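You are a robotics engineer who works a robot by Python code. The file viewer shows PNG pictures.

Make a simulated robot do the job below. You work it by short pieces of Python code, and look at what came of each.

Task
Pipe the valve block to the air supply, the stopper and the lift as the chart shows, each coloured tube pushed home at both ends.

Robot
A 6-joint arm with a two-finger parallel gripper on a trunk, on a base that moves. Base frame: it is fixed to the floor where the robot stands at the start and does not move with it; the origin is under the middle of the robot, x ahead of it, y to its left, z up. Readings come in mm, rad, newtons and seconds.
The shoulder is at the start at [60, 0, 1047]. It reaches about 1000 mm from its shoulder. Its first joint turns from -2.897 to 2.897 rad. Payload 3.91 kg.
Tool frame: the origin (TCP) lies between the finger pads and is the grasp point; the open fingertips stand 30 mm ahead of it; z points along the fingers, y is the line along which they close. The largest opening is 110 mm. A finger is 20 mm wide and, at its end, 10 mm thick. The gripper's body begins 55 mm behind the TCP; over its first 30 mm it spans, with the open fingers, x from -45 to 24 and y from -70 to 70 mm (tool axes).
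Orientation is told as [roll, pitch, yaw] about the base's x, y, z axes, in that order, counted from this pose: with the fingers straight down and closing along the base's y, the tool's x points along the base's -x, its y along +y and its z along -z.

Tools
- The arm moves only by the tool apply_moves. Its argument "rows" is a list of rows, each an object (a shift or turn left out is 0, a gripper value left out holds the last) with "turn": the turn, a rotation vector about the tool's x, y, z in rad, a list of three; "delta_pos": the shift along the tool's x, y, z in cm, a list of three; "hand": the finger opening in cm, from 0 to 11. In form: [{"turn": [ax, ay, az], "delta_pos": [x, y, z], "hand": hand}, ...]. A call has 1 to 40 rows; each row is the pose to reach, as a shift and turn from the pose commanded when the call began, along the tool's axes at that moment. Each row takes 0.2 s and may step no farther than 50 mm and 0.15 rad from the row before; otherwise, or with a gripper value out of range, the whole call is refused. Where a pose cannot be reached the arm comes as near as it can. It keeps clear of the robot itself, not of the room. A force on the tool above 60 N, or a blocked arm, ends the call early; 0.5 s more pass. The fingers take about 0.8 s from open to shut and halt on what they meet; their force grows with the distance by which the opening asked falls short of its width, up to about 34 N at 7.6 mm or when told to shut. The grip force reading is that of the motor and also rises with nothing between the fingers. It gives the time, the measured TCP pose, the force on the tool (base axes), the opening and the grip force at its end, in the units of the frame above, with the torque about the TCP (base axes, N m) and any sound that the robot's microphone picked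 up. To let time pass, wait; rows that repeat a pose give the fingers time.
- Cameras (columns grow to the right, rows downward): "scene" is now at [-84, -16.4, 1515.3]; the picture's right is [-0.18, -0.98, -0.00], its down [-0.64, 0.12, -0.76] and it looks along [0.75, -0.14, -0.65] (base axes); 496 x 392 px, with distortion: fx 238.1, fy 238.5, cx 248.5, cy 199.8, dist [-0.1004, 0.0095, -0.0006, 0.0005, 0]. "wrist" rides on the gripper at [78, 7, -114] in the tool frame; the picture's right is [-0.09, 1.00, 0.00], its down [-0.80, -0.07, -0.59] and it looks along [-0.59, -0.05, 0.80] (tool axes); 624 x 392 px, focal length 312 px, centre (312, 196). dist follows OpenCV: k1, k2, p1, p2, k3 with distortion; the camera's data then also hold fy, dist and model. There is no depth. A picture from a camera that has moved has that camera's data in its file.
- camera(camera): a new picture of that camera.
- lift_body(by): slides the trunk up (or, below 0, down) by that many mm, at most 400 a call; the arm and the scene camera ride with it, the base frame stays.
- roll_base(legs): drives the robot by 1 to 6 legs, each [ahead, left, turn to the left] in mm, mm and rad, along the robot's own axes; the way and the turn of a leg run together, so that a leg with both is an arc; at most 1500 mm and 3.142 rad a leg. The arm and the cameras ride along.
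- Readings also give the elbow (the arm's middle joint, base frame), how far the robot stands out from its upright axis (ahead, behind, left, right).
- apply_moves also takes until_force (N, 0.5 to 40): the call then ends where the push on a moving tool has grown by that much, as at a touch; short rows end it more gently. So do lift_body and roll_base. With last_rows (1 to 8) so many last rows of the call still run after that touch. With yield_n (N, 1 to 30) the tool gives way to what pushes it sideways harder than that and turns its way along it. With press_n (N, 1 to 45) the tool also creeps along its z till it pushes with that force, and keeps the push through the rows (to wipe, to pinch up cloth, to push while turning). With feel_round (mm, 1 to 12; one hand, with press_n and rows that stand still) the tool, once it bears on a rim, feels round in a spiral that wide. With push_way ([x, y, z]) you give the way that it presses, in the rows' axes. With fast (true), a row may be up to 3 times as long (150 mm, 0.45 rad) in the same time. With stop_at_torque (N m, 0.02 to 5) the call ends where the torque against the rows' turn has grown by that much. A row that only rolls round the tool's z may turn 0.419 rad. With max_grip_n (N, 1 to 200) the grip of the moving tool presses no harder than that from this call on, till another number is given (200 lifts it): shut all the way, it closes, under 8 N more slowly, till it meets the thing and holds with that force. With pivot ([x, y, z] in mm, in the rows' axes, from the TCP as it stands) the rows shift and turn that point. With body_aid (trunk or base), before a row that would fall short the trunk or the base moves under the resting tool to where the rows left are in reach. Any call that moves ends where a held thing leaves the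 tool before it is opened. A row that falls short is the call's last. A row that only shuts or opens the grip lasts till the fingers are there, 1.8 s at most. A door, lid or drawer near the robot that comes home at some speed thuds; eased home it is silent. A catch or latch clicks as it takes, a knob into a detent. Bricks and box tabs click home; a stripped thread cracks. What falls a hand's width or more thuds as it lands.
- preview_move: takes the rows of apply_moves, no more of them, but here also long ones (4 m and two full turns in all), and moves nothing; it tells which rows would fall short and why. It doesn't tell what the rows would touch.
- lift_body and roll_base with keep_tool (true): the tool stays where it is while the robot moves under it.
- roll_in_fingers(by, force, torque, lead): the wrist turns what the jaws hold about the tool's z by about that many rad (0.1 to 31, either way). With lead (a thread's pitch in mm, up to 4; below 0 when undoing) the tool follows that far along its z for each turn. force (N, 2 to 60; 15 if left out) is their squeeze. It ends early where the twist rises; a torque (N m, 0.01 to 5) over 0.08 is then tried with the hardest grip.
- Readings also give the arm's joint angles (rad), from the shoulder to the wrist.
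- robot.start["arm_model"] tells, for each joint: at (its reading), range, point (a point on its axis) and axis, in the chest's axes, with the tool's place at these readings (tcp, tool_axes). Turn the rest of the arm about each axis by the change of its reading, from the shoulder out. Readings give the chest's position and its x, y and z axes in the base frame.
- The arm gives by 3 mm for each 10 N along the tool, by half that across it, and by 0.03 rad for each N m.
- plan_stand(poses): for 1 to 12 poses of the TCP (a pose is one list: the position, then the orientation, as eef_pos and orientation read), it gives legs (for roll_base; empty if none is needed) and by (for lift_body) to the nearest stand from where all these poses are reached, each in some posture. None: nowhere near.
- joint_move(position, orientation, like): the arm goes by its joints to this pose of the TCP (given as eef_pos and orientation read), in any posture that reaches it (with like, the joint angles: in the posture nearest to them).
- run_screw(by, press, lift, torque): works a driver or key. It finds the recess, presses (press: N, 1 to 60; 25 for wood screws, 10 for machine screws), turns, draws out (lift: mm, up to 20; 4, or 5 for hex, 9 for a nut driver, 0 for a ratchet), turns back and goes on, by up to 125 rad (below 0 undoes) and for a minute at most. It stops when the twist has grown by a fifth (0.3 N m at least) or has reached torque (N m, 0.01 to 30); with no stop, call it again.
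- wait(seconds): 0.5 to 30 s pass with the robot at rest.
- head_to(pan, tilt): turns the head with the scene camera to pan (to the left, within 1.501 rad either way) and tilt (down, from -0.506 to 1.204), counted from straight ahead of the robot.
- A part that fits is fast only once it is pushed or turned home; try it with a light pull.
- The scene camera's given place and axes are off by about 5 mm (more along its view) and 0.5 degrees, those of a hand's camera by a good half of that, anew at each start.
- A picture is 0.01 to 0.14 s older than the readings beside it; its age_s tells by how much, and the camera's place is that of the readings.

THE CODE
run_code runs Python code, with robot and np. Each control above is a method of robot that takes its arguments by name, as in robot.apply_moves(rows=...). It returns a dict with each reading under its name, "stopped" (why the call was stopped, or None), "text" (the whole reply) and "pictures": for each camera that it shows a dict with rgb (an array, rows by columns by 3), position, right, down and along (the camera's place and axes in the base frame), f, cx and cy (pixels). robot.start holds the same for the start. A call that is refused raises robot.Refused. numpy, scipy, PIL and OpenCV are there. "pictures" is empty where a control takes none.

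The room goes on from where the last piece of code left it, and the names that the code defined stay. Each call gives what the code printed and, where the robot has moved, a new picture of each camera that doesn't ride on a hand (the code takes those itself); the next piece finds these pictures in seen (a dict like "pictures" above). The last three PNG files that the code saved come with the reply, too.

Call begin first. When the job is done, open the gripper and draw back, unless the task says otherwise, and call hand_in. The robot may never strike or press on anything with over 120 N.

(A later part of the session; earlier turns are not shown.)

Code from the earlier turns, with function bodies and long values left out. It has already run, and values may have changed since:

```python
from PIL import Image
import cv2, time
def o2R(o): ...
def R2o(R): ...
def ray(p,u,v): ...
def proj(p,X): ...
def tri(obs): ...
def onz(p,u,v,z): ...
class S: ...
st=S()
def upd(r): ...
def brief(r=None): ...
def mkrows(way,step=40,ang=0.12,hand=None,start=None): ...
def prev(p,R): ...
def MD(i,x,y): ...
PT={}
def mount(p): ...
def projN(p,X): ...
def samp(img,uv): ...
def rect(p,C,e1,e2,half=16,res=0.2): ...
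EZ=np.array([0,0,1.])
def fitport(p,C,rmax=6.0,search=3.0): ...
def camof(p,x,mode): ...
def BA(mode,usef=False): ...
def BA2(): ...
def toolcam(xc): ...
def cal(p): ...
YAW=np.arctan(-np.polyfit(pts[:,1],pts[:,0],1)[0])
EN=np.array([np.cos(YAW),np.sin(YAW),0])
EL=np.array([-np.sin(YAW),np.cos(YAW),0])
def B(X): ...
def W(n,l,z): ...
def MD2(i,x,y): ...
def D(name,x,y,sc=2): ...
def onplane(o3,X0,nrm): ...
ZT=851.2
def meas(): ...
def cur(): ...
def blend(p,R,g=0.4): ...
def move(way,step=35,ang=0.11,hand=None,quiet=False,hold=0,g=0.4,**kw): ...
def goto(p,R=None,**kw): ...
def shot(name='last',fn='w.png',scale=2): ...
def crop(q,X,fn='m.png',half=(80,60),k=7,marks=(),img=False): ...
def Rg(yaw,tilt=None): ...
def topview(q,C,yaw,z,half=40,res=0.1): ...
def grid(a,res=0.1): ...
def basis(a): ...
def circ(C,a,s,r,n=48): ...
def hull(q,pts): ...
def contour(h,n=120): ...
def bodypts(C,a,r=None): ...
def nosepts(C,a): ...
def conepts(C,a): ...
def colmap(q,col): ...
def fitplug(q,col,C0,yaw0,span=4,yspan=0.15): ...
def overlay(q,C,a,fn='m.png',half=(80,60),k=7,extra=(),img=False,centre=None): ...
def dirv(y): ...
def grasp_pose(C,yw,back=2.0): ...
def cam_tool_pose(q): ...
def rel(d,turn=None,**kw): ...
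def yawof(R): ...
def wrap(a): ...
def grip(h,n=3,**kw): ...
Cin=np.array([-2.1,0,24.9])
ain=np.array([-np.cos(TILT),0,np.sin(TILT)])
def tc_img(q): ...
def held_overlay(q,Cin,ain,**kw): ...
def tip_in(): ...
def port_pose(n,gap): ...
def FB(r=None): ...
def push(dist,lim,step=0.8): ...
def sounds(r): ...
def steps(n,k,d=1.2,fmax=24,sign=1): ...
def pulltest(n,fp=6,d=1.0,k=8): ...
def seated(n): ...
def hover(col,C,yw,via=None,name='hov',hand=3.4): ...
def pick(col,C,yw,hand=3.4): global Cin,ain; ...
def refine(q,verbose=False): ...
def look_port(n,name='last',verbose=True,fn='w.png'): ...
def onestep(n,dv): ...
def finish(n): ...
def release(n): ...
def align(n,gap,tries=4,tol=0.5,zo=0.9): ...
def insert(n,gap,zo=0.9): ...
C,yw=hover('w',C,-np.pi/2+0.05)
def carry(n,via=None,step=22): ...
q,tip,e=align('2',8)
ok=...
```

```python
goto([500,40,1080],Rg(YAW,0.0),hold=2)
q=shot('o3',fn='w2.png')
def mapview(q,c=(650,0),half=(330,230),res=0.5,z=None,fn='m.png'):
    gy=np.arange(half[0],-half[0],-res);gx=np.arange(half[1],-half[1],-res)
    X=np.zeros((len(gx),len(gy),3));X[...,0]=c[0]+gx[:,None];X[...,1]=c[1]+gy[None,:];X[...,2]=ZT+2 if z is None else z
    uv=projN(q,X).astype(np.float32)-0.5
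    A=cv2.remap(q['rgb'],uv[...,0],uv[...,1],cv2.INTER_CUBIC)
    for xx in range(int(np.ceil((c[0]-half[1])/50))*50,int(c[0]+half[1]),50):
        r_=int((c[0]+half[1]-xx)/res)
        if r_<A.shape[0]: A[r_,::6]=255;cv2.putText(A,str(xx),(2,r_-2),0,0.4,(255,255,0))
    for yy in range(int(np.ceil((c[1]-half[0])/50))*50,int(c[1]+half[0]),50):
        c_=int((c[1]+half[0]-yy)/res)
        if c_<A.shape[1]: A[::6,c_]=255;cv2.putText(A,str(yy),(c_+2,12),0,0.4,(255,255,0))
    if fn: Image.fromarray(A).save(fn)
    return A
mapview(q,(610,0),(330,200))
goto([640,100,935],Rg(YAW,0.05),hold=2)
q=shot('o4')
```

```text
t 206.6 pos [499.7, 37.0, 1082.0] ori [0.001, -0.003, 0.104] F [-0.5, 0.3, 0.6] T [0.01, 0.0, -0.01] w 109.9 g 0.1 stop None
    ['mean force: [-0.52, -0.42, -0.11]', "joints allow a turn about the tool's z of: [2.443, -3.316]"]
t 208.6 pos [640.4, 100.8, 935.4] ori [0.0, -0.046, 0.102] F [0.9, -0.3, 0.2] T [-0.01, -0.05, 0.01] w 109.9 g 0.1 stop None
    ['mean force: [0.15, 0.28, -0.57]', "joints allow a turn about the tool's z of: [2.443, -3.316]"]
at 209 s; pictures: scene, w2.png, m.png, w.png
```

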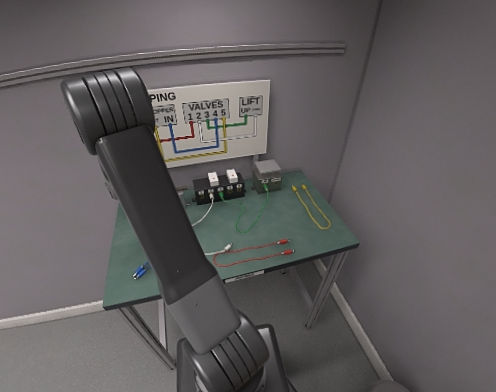

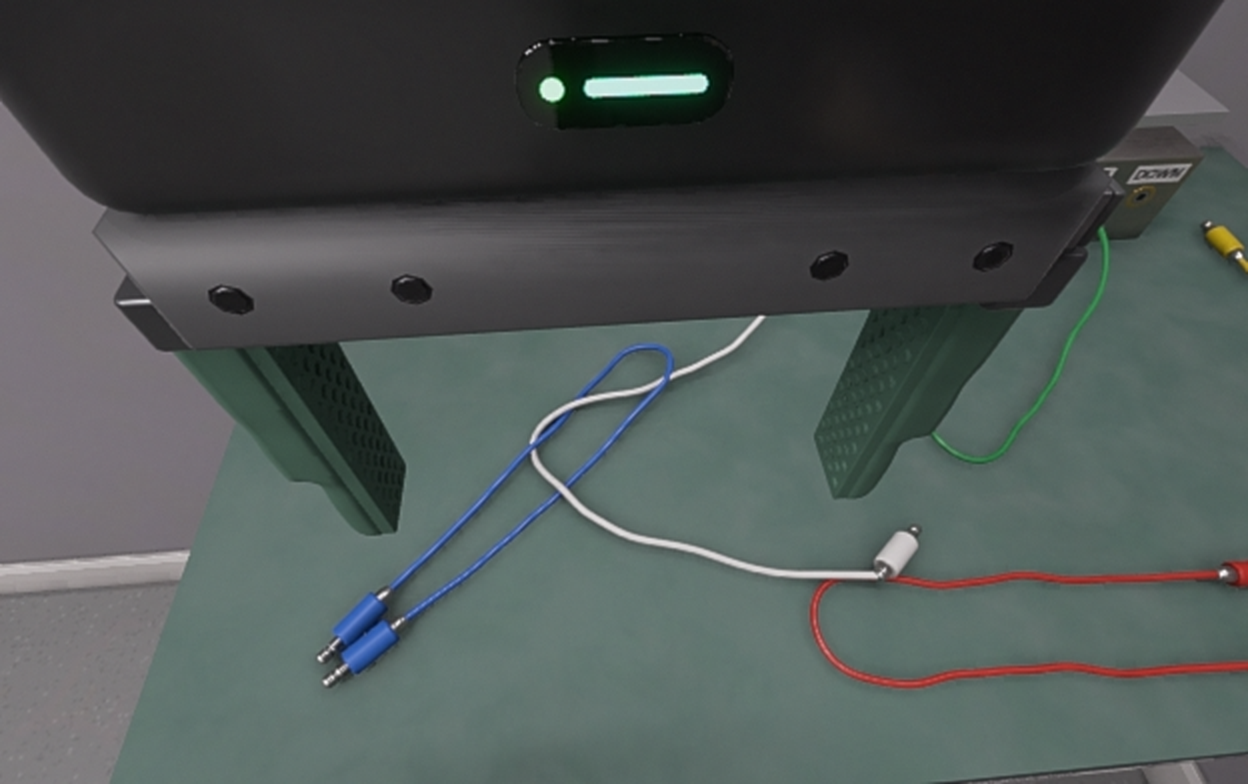

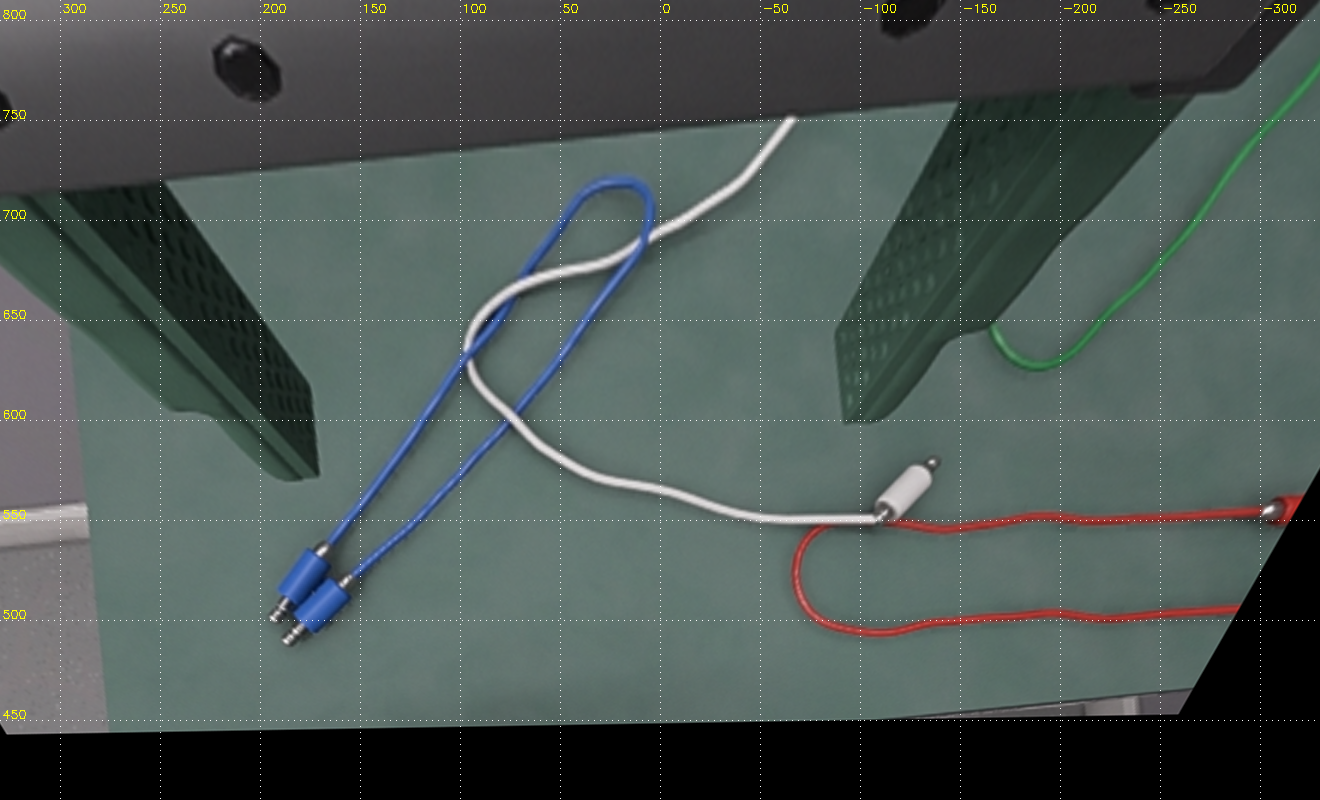

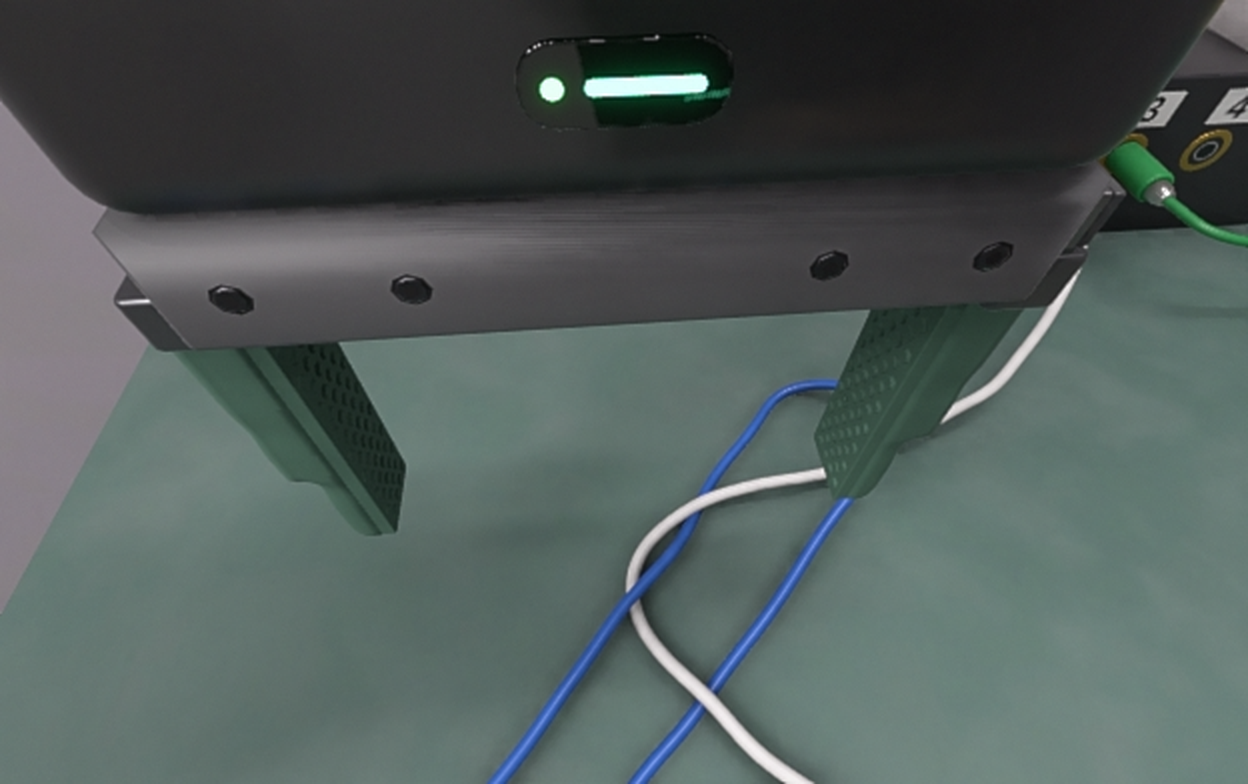

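```python
move([([600,60,960],None),([555,-115,930],Rg(-0.7))],hand=4,hold=2)
q=shot('o5',fn='w2.png')
move([([555,-60,970],Rg(-0.65,0.0)),([520,175,930],Rg(-0.65,0.0))],hand=4,hold=2)
q=shot('o6')
mapview(q,(530,160),(70,60),res=0.125,z=ZT+6);print(st.r['joint angles'])
```

```text
t 211.0 pos [555.7, -115.3, 929.7] ori [0.007, -0.198, -0.698] F [1.0, -0.1, -1.1] T [-0.04, -0.01, 0.01] w 40.1 g 0.0 stop None
    ['mean force: [0.18, -0.93, -0.15]', "joints allow a turn about the tool's z of: [1.745, -4.014]"]
t 213.4 pos [517.9, 177.5, 930.6] ori [0.0, -0.003, -0.654] F [-0.2, -0.6, 0.1] T [-0.02, 0.01, 0.01] w 40.1 g 0.1 stop None
    ['mean force: [0.15, 0.91, 0.21]', "joints allow a turn about the tool's z of: [1.571, -4.363]"]
[-0.803, 0.607, 0.0, 1.763, -0.003, 0.77, 1.457]
at 213 s; pictures: scene, w2.png, w.png, m.png
```

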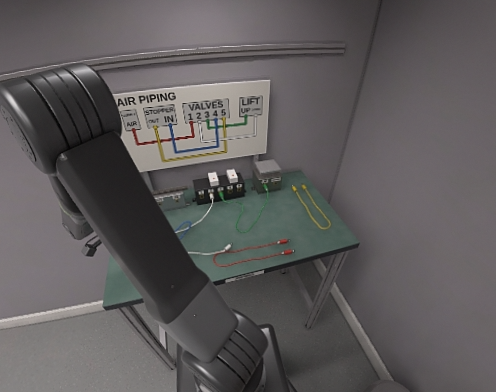

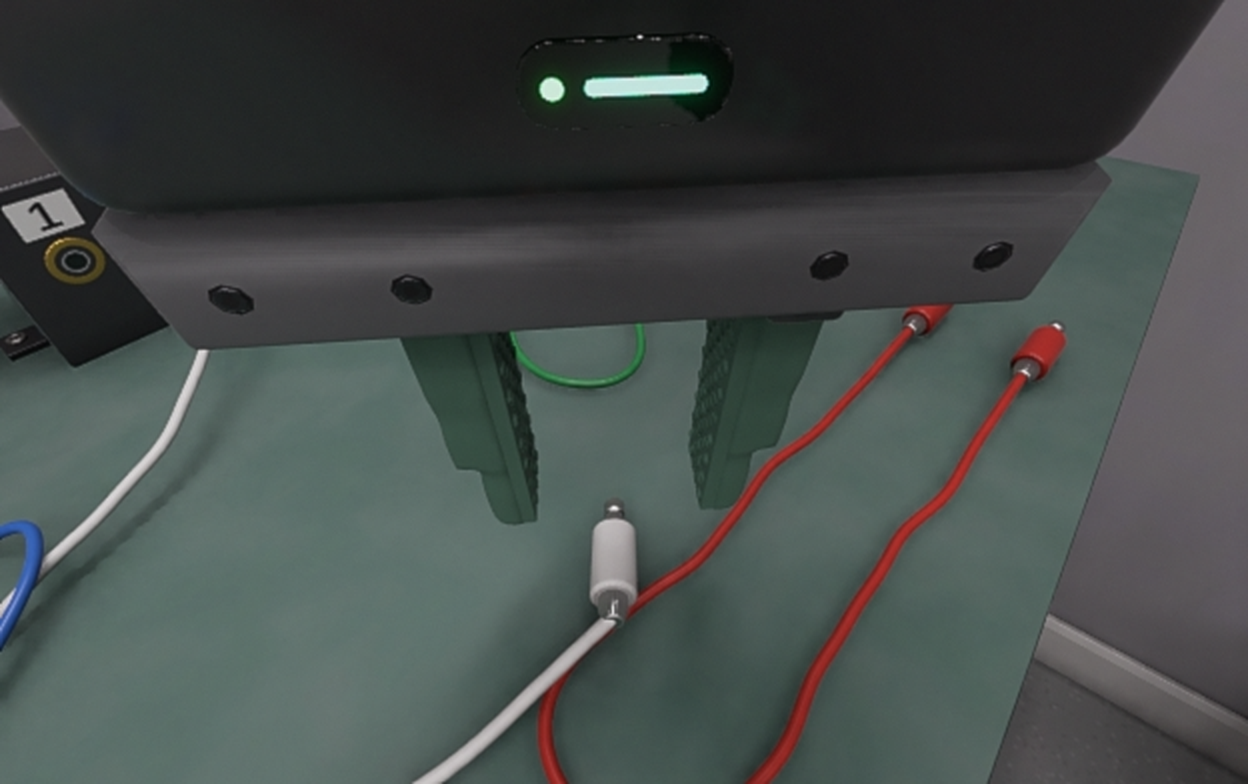

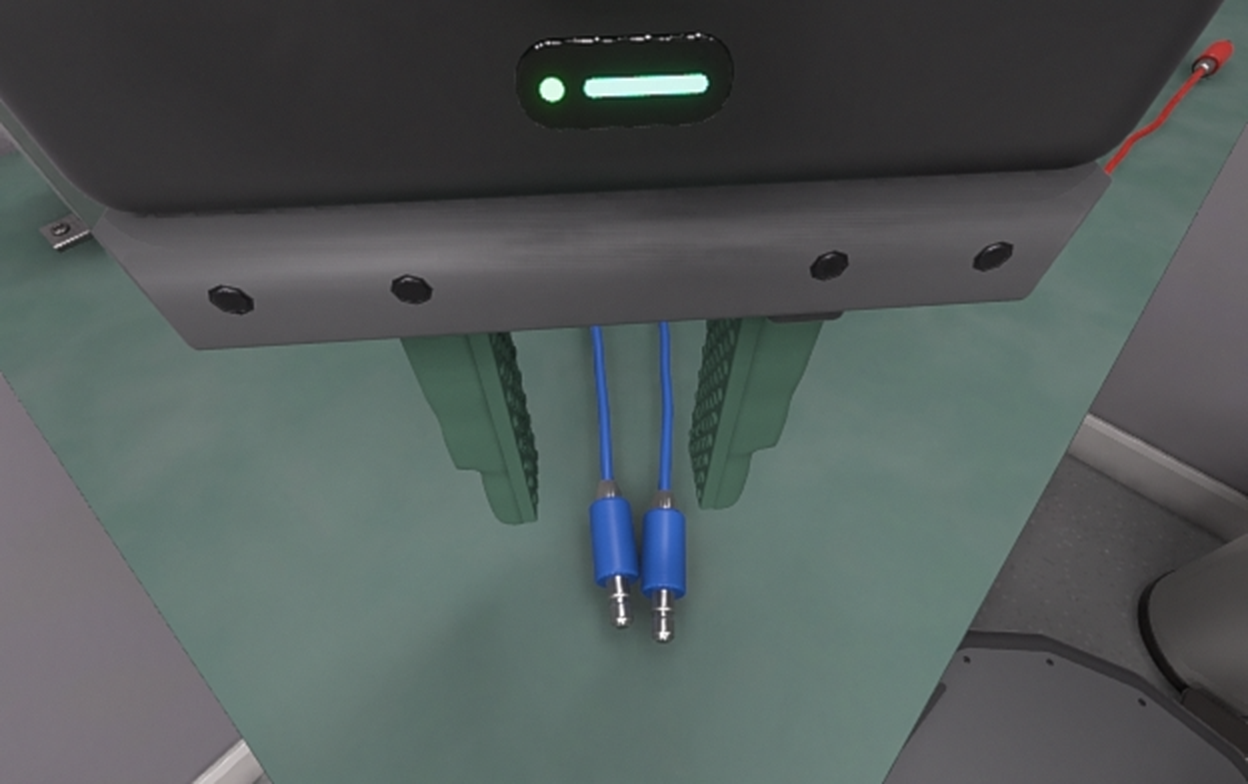

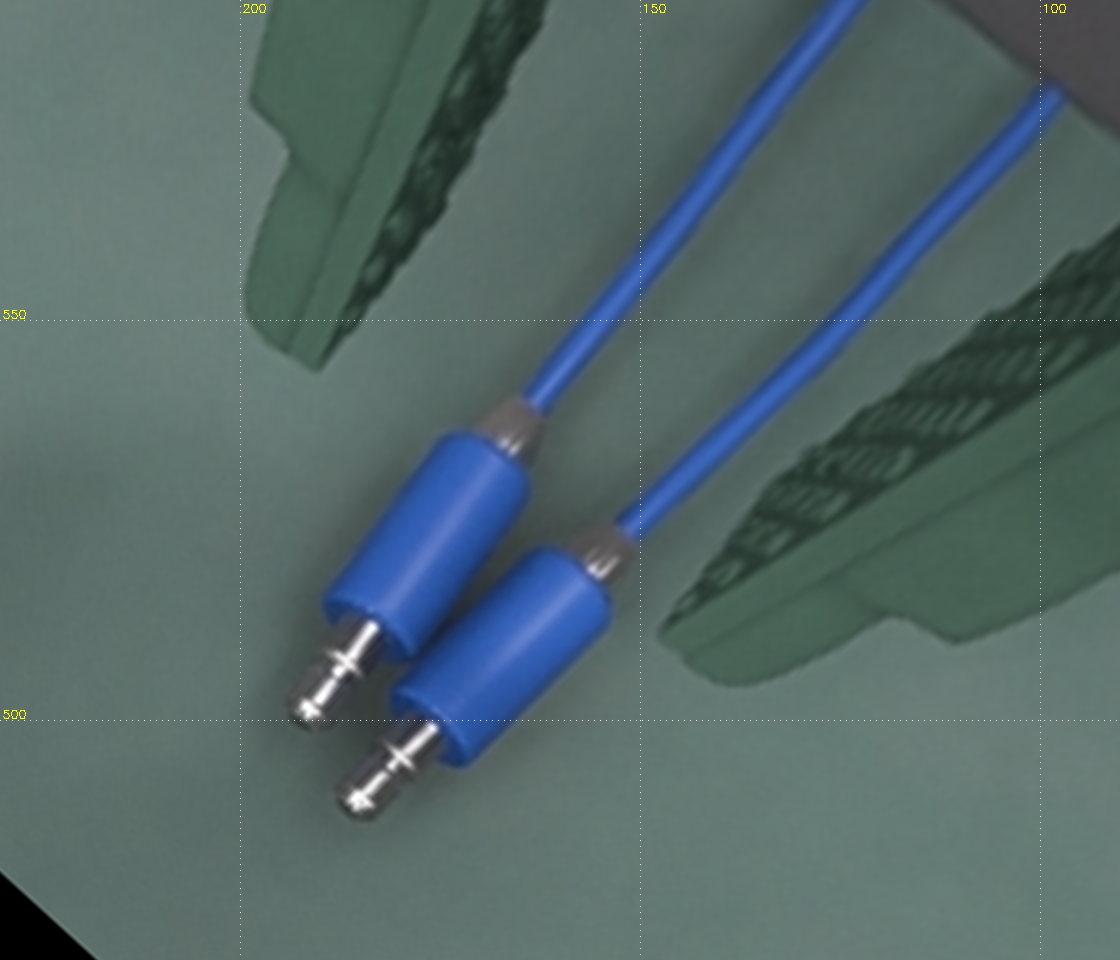

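```python
Rv=Rg(-0.66,0.0)
goto([551,154.4,900],Rv,hand=1.1,hold=3,step=12)
goto([551,154.4,893],Rv,hold=2)
q=shot('o7');T,R=cam_tool_pose(q);print(T)
foot=[T+R@np.array([a,b,0]) for a in np.linspace(-10,10,11) for b in (5.5,15.5,-5.5,-15.5)]
foot=np.array(foot);foot[:,2]=857
crop(q,[551,154,857],marks=[foot])
```

```text
t 215.0 pos [550.5, 154.2, 897.8] ori [-0.002, -0.003, -0.654] F [-1.3, -0.5, 0.3] T [0.02, 0.01, -0.01] w 11.3 g 0.1 stop None
    ['mean force: [0.47, -0.3, -0.09]', "joints allow a turn about the tool's z of: [1.571, -4.363]"]
t 215.7 pos [550.3, 154.4, 893.4] ori [0.004, 0.001, -0.662] F [0.1, -0.4, 0.2] T [-0.03, -0.01, 0.0] w 11.3 g 0.1 stop None
    ['mean force: [0.13, 0.51, -0.03]', "joints allow a turn about the tool's z of: [1.571, -4.363]"]
[551.028 155.095 892.558]
at 216 s; pictures: scene, w.png, m.png
```

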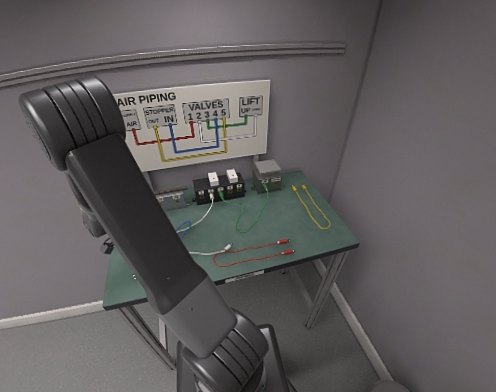

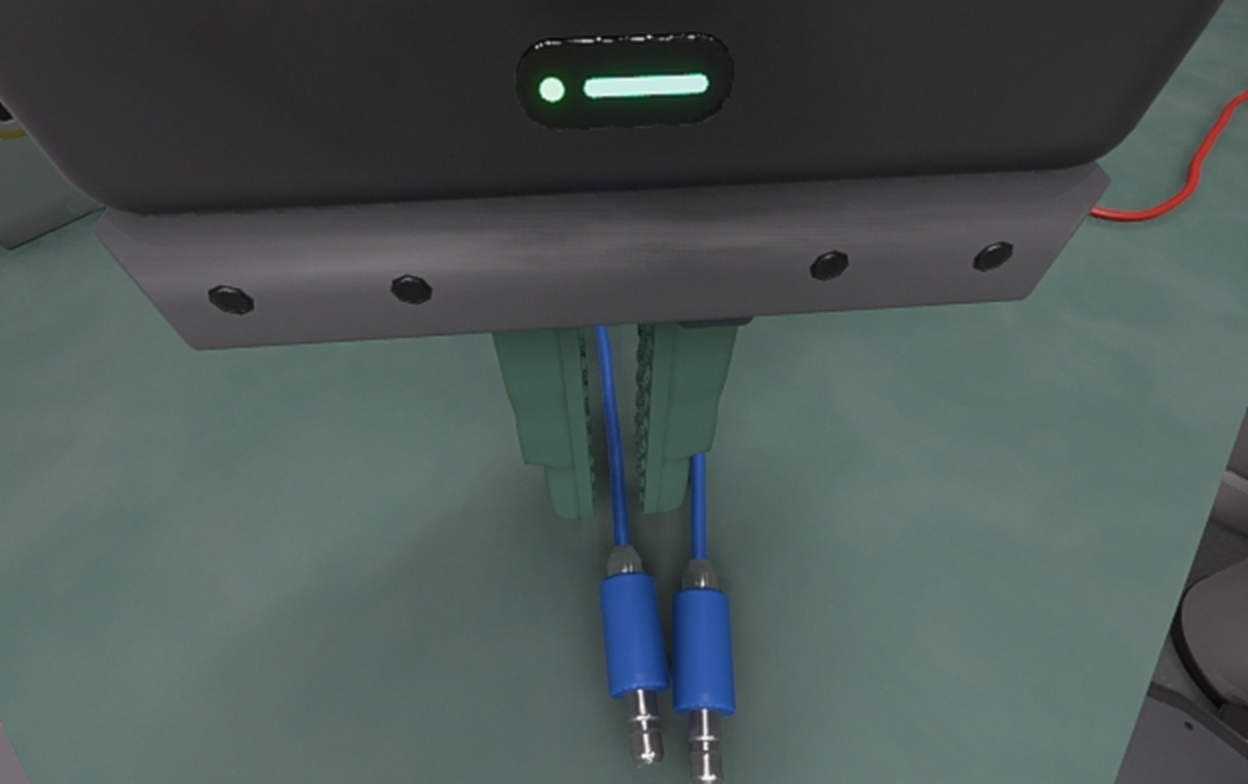

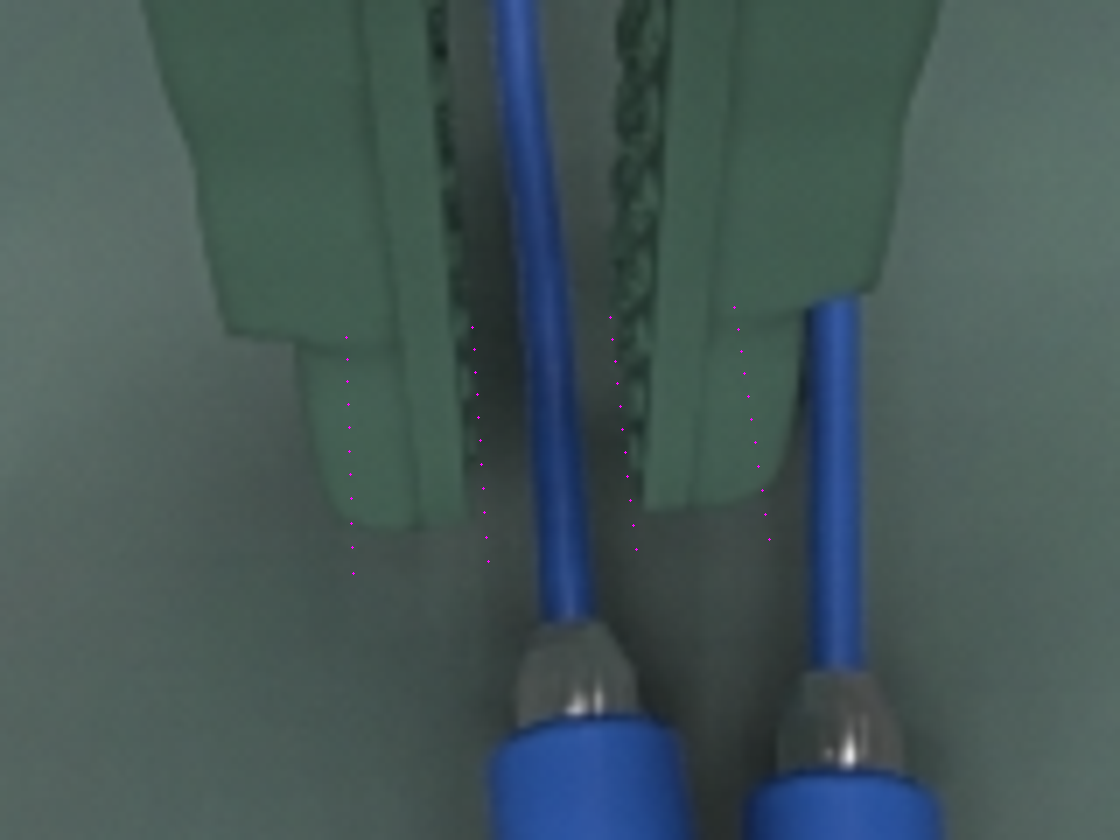

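```python
r=rel([0,0,-17],step=0.8,until_force=2.5)
if abs(r['eef_pos'][2]-880.6)<2.5:
    rel([0,0,1.5],quiet=True,hold=1)
    side=dirv(-0.66+np.pi/2)
    r=rel(side*42+dirv(-0.66)*6,step=3,hold=2,until_force=5)
    q=shot('o8',fn='w2.png')
    rel(-side*3,quiet=True)
    rel([0,0,45],step=8,hold=3)
q=shot('o9')
mapview(q,(545,170),(70,60),res=0.125,z=ZT+6);
```

```text
t 219.8 pos [551.5, 153.2, 880.2] ori [0.004, 0.001, -0.662] F [0.2, -0.1, -0.6] T [-0.01, 0.0, 0.02] w 11.3 g 0.1 stop stopped in row 18: the force on the tool changed by as much as was asked; the commanded pose now lies on the row's line, as far along as the tool got
    ["joints allow a turn about the tool's z of: [1.571, -4.363]", "stopped in row 18: the force on the tool changed by as much as was asked; the commanded pose now lies on the row's line, as far along as the tool got"]
t 223.9 pos [582.4, 181.1, 882.0] ori [0.002, 0.002, -0.66] F [0.9, 0.2, 0.7] T [-0.02, 0.03, 0.02] w 11.3 g 0.1 stop None
    ['mean force: [0.31, 0.26, 0.04]', "joints allow a turn about the tool's z of: [1.571, -4.363]"]
t 226.3 pos [581.0, 181.0, 926.5] ori [0.002, 0.002, -0.66] F [0.2, -0.1, 0.8] T [0.01, 0.01, 0.01] w 11.3 g 0.0 stop None
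    ['mean force: [-0.02, 0.07, 0.42]', "joints allow a turn about the tool's z of: [1.571, -4.363]"]
at 226 s; pictures: scene, w2.png, w.png, m.png
```

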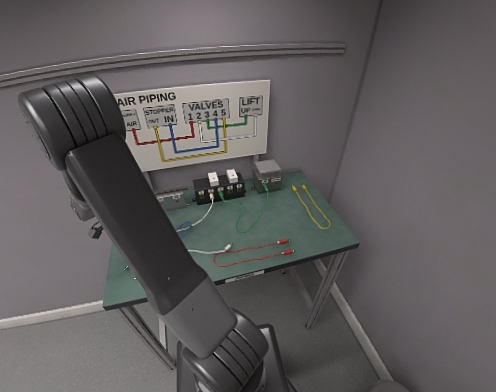

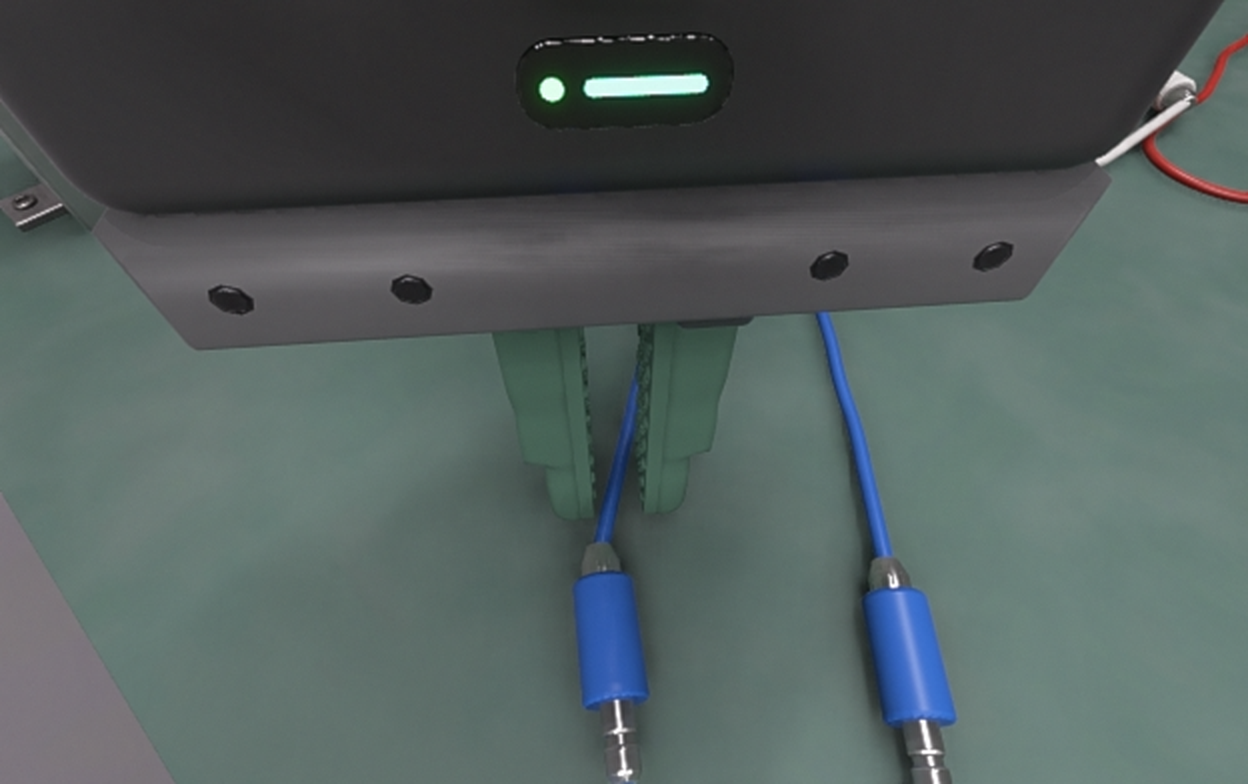

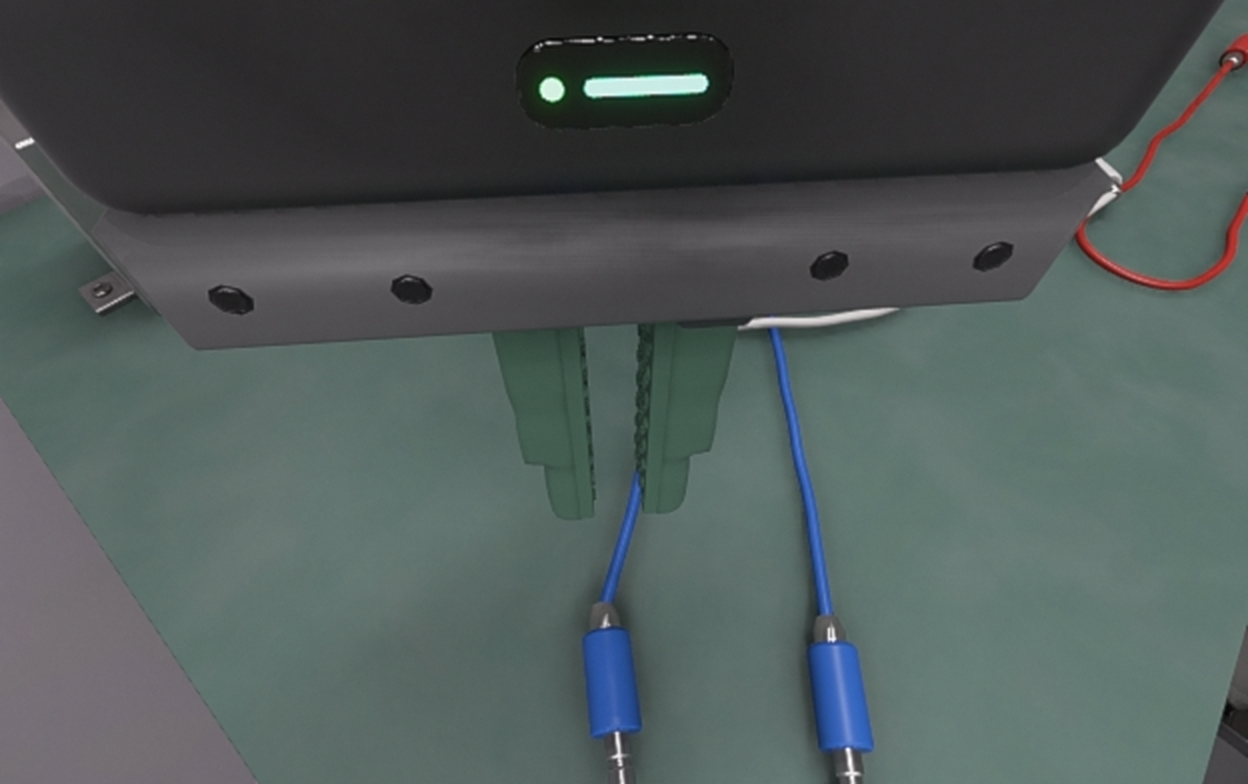

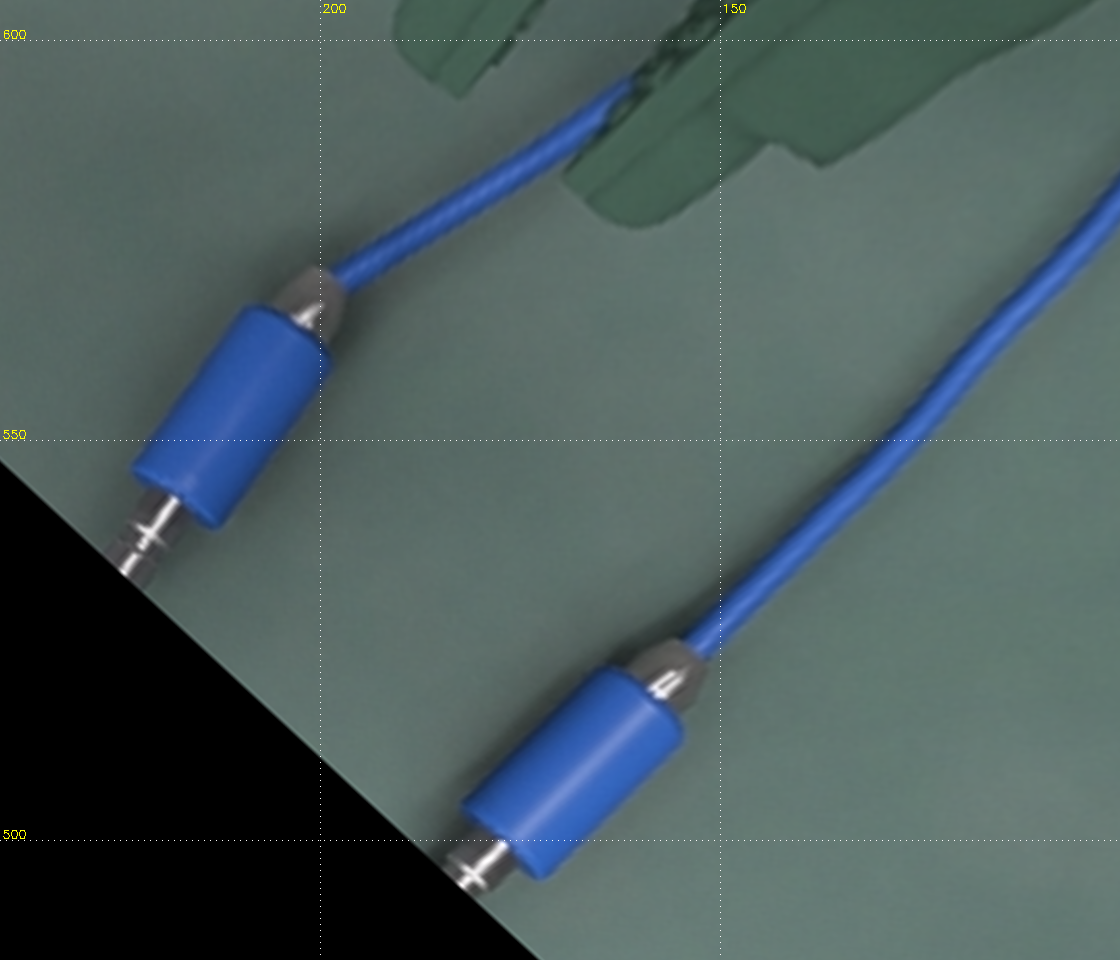

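```python
C,yw,sc=fitplug(q,'b',[553,211,858],np.pi-0.58);print(C,yw,sc)
Rv=Rg(yw-np.pi,0.0)
goto([C[0],C[1],905],Rv,hand=3.4,hold=2,step=15)
q=shot('o10');C,yw,sc=fitplug(q,'b',C,yw);print(C,yw,sc)
Rv=Rg(yw-np.pi,0.0)
goto([C[0],C[1],885],Rv,hold=1,step=8)
r=rel([0,0,-9],step=0.6,until_force=2.5)
assert abs(r['eef_pos'][2]-880.6)<2.5
rel([0,0,1.2],quiet=True,hold=1)
r=upd(robot.apply_moves(rows=[{'hand':h} for h in (3.0,2.5,2.0,1.6,1.2,0.8,0.4,0,0,0)]));brief()
rel([0,0,40],step=8,hold=2)
q=shot('o11')
```

```text
[552.601 211.235 858.2  ] 2.5241966788380514 0.4641054115048488
t 227.6 pos [554.6, 211.9, 902.9] ori [-0.006, 0.0, -0.615] F [-0.1, -1.0, -0.4] T [-0.02, 0.01, -0.03] w 34.0 g 0.0 stop None
    ['mean force: [-0.25, -0.31, -0.4]', "joints allow a turn about the tool's z of: [1.571, -4.363]"]
[551.644 211.161 858.2  ] 2.5256092843823836 0.4521673528560391
t 228.6 pos [551.1, 211.5, 886.0] ori [-0.006, 0.0, -0.615] F [-0.1, -0.7, 0.2] T [0.03, 0.01, 0.03] w 34.0 g 0.1 stop None
    ["joints allow a turn about the tool's z of: [1.571, -4.363]"]
t 231.3 pos [550.9, 211.8, 879.8] ori [-0.006, 0.0, -0.615] F [0.2, -1.0, 0.7] T [0.02, 0.0, 0.02] w 34.0 g 0.0 stop stopped in row 11: the force on the tool changed by as much as was asked; the commanded pose now lies on the row's line, as far along as the tool got
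    ["joints allow a turn about the tool's z of: [1.571, -4.363]", "stopped in row 11: the force on the tool changed by as much as was asked; the commanded pose now lies on the row's line, as far along as the tool got"]
t 234.4 pos [550.3, 211.3, 882.8] ori [0.002, 0.005, -0.616] F [0.1, 0.7, 0.1] T [-0.02, -0.03, -0.05] w 12.8 g 20.0 stop None
    ['mean force: [-0.07, 0.05, -0.04]', "joints allow a turn about the tool's z of: [1.571, -4.363]"]
t 235.9 pos [550.8, 212.3, 922.1] ori [0.0, 0.005, -0.616] F [0.2, -0.2, -0.7] T [0.07, -0.04, 0.01] w 12.8 g 20.7 stop None
    ['mean force: [-0.36, 0.18, -0.16]', "joints allow a turn about the tool's z of: [1.571, -4.363]"]
at 236 s; pictures: scene, w.png
```

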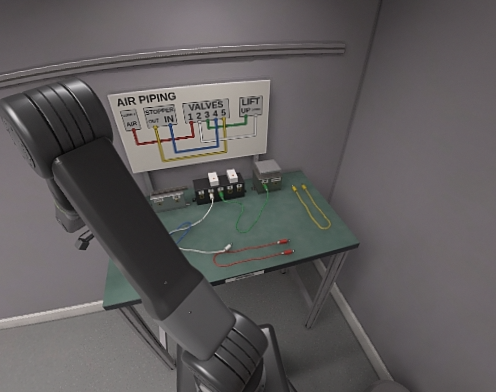

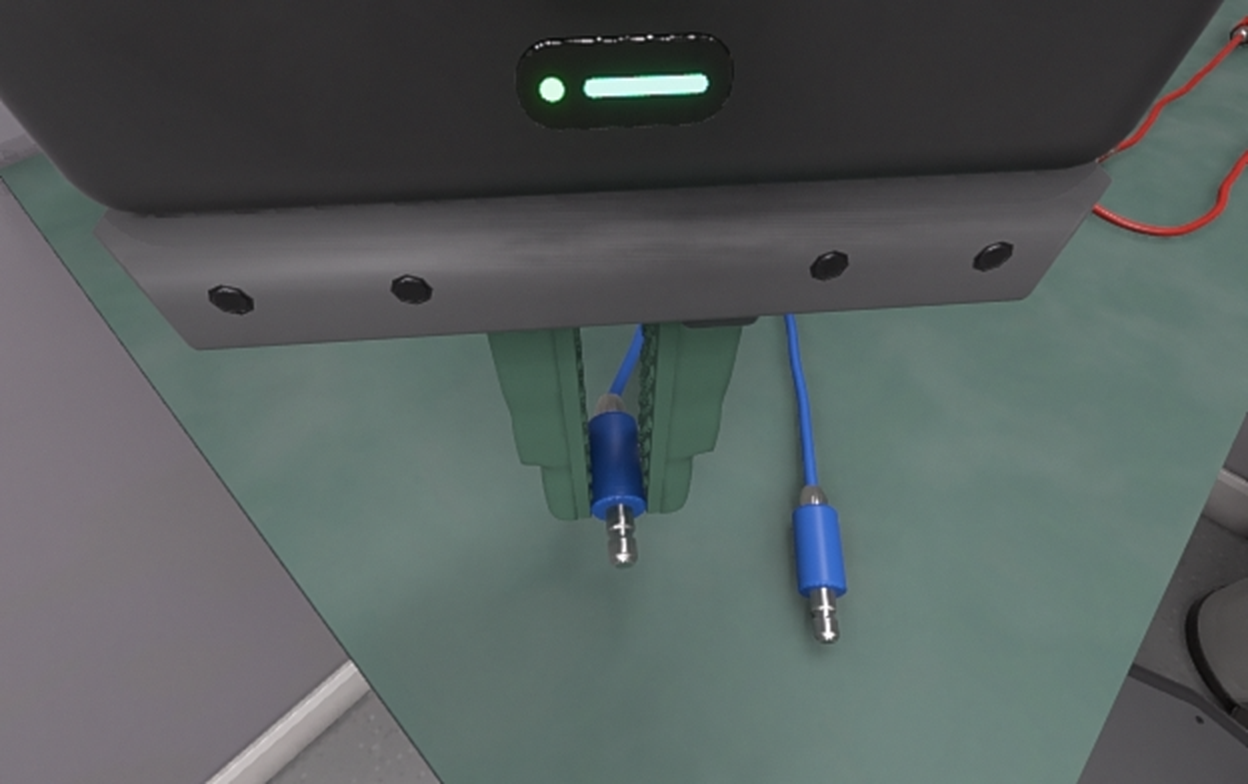

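```python
def arcpt(ang,rad,z,yaw): return (np.array([668+rad*np.cos(ang),70+rad*np.sin(ang),z]),Rg(yaw,0.0))
move([arcpt(np.radians(150),168,935,-0.4),arcpt(np.radians(175),160,940,-0.05),arcpt(np.radians(200),155,940,0.35)],step=15,hold=2)
q=shot('o12',fn='w2.png')
move([arcpt(np.radians(225),152,940,0.8),arcpt(np.radians(245),152,935,1.1),arcpt(np.radians(262),155,925,1.35)],step=15,hold=2)
q=shot('o13')
```

```text
t 239.5 pos [522.6, 15.3, 940.8] ori [0.0, -0.001, 0.347] F [0.0, -0.3, -0.3] T [-0.02, 0.0, 0.03] w 12.8 g 20.1 stop None
    ['mean force: [-0.36, 0.06, -0.16]', "joints allow a turn about the tool's z of: [2.793, -2.967]"]
t 243.1 pos [645.9, -85.1, 923.3] ori [-0.001, -0.002, 1.353] F [-0.5, 0.3, -0.6] T [-0.03, 0.02, 0.02] w 12.8 g 20.3 stop None
    ['mean force: [0.31, -0.04, -0.25]', "joints allow a turn about the tool's z of: [4.189, -1.745]"]
at 243 s; pictures: scene, w2.png, w.png
```

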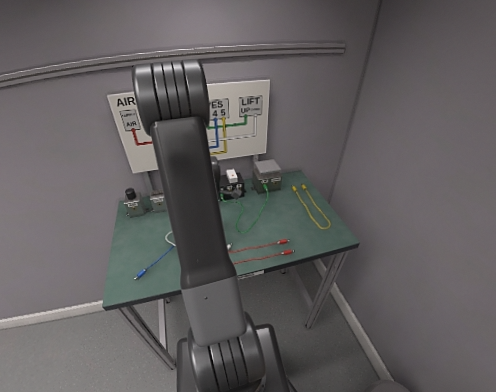

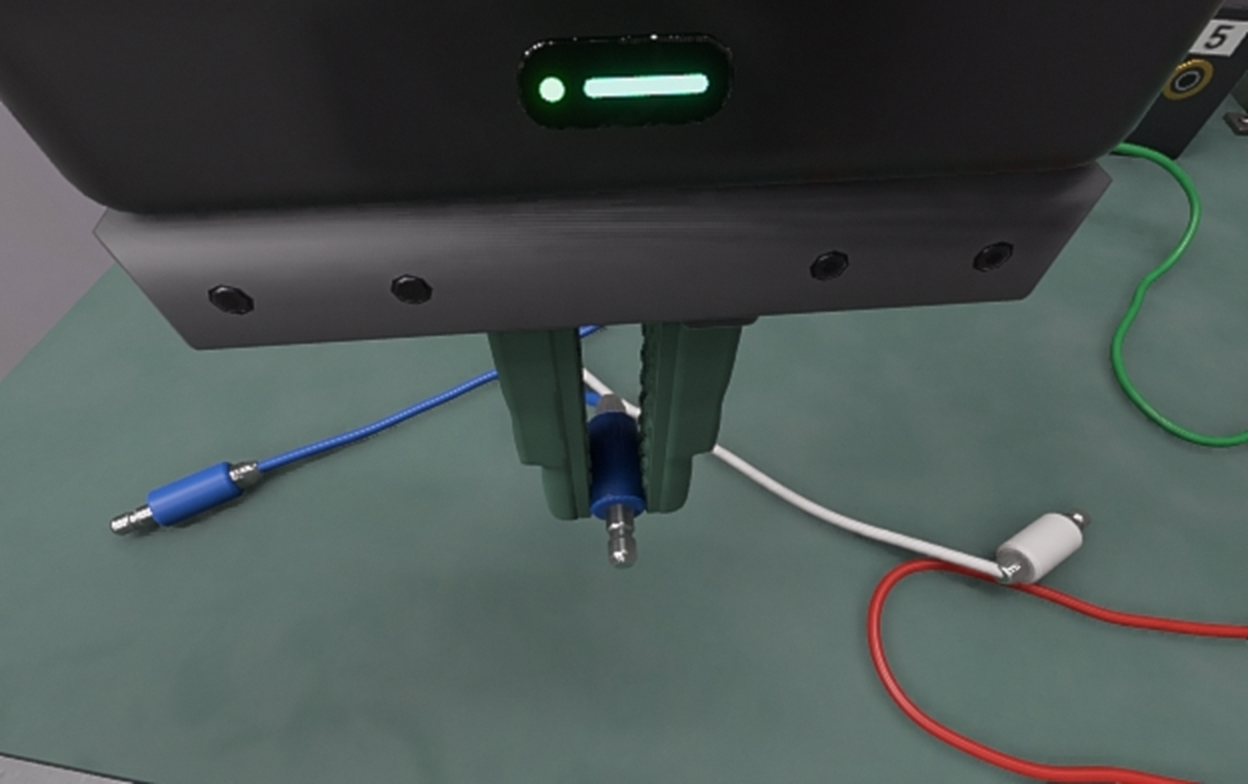

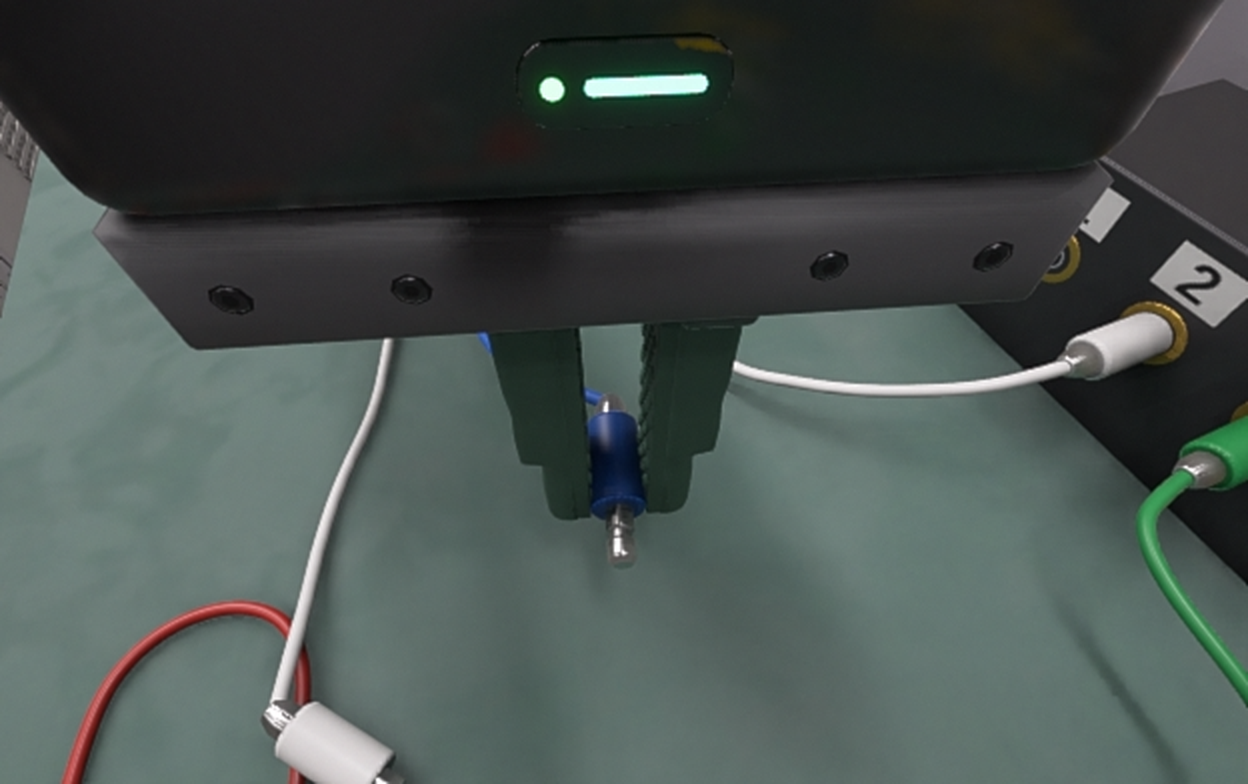

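```python
goto([645,-100,890],Rg(1.5,0.0),step=10,hold=1)
r=rel([0,0,-13],step=0.8,until_force=2.5)
rel([0,0,0.6],quiet=True)
r=upd(robot.apply_moves(rows=[{'hand':h} for h in (0.6,1.0,1.4,1.8,2.2,2.6,3.0,3.0,3.0)]));brief()
q=shot('o14',fn='w2.png')
rel([0,0,50],step=10)
goto([530,10,1060],Rg(YAW,0.0),hand=11,hold=2)
q=shot('o15');mapview(q,(610,0),(330,200));
```

```text
t 244.4 pos [644.5, -100.1, 888.6] ori [0.002, -0.003, 1.499] F [-0.1, -1.1, -0.4] T [-0.02, 0.02, 0.02] w 12.8 g 20.5 stop None
    ["joints allow a turn about the tool's z of: [4.363, -1.571]"]
t 247.5 pos [645.9, -99.5, 881.9] ori [0.002, -0.003, 1.499] F [0.4, 0.2, -0.1] T [0.01, 0.03, -0.01] w 12.8 g 19.9 stop stopped in row 13: the force on the tool changed by as much as was asked; the commanded pose now lies on the row's line, as far along as the tool got
    ["joints allow a turn about the tool's z of: [4.363, -1.571]", "stopped in row 13: the force on the tool changed by as much as was asked; the commanded pose now lies on the row's line, as far along as the tool got"]
t 250.5 pos [645.3, -99.5, 881.1] ori [-0.003, -0.003, 1.499] F [-0.6, 0.3, -0.1] T [0.0, -0.01, 0.02] w 29.6 g 0.0 stop None
    ['mean force: [0.03, -0.08, 0.03]', "joints allow a turn about the tool's z of: [4.363, -1.571]"]
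t 252.0 pos [644.3, -100.0, 930.2] ori [-0.003, -0.003, 1.499] F [0.3, 1.0, -1.1] T [0.01, 0.02, -0.01] w 29.6 g 0.2 stop None
    ["joints allow a turn about the tool's z of: [4.363, -1.571]"]
t 255.1 pos [527.3, 9.5, 1060.0] ori [0.001, -0.005, 0.099] F [0.1, -0.3, 0.4] T [0.03, -0.02, 0.01] w 109.8 g 0.1 stop None
    ['mean force: [0.07, 0.2, 0.58]', "joints allow a turn about the tool's z of: [2.618, -3.316]"]
at 255 s; pictures: scene, w2.png, w.png, m.png
```

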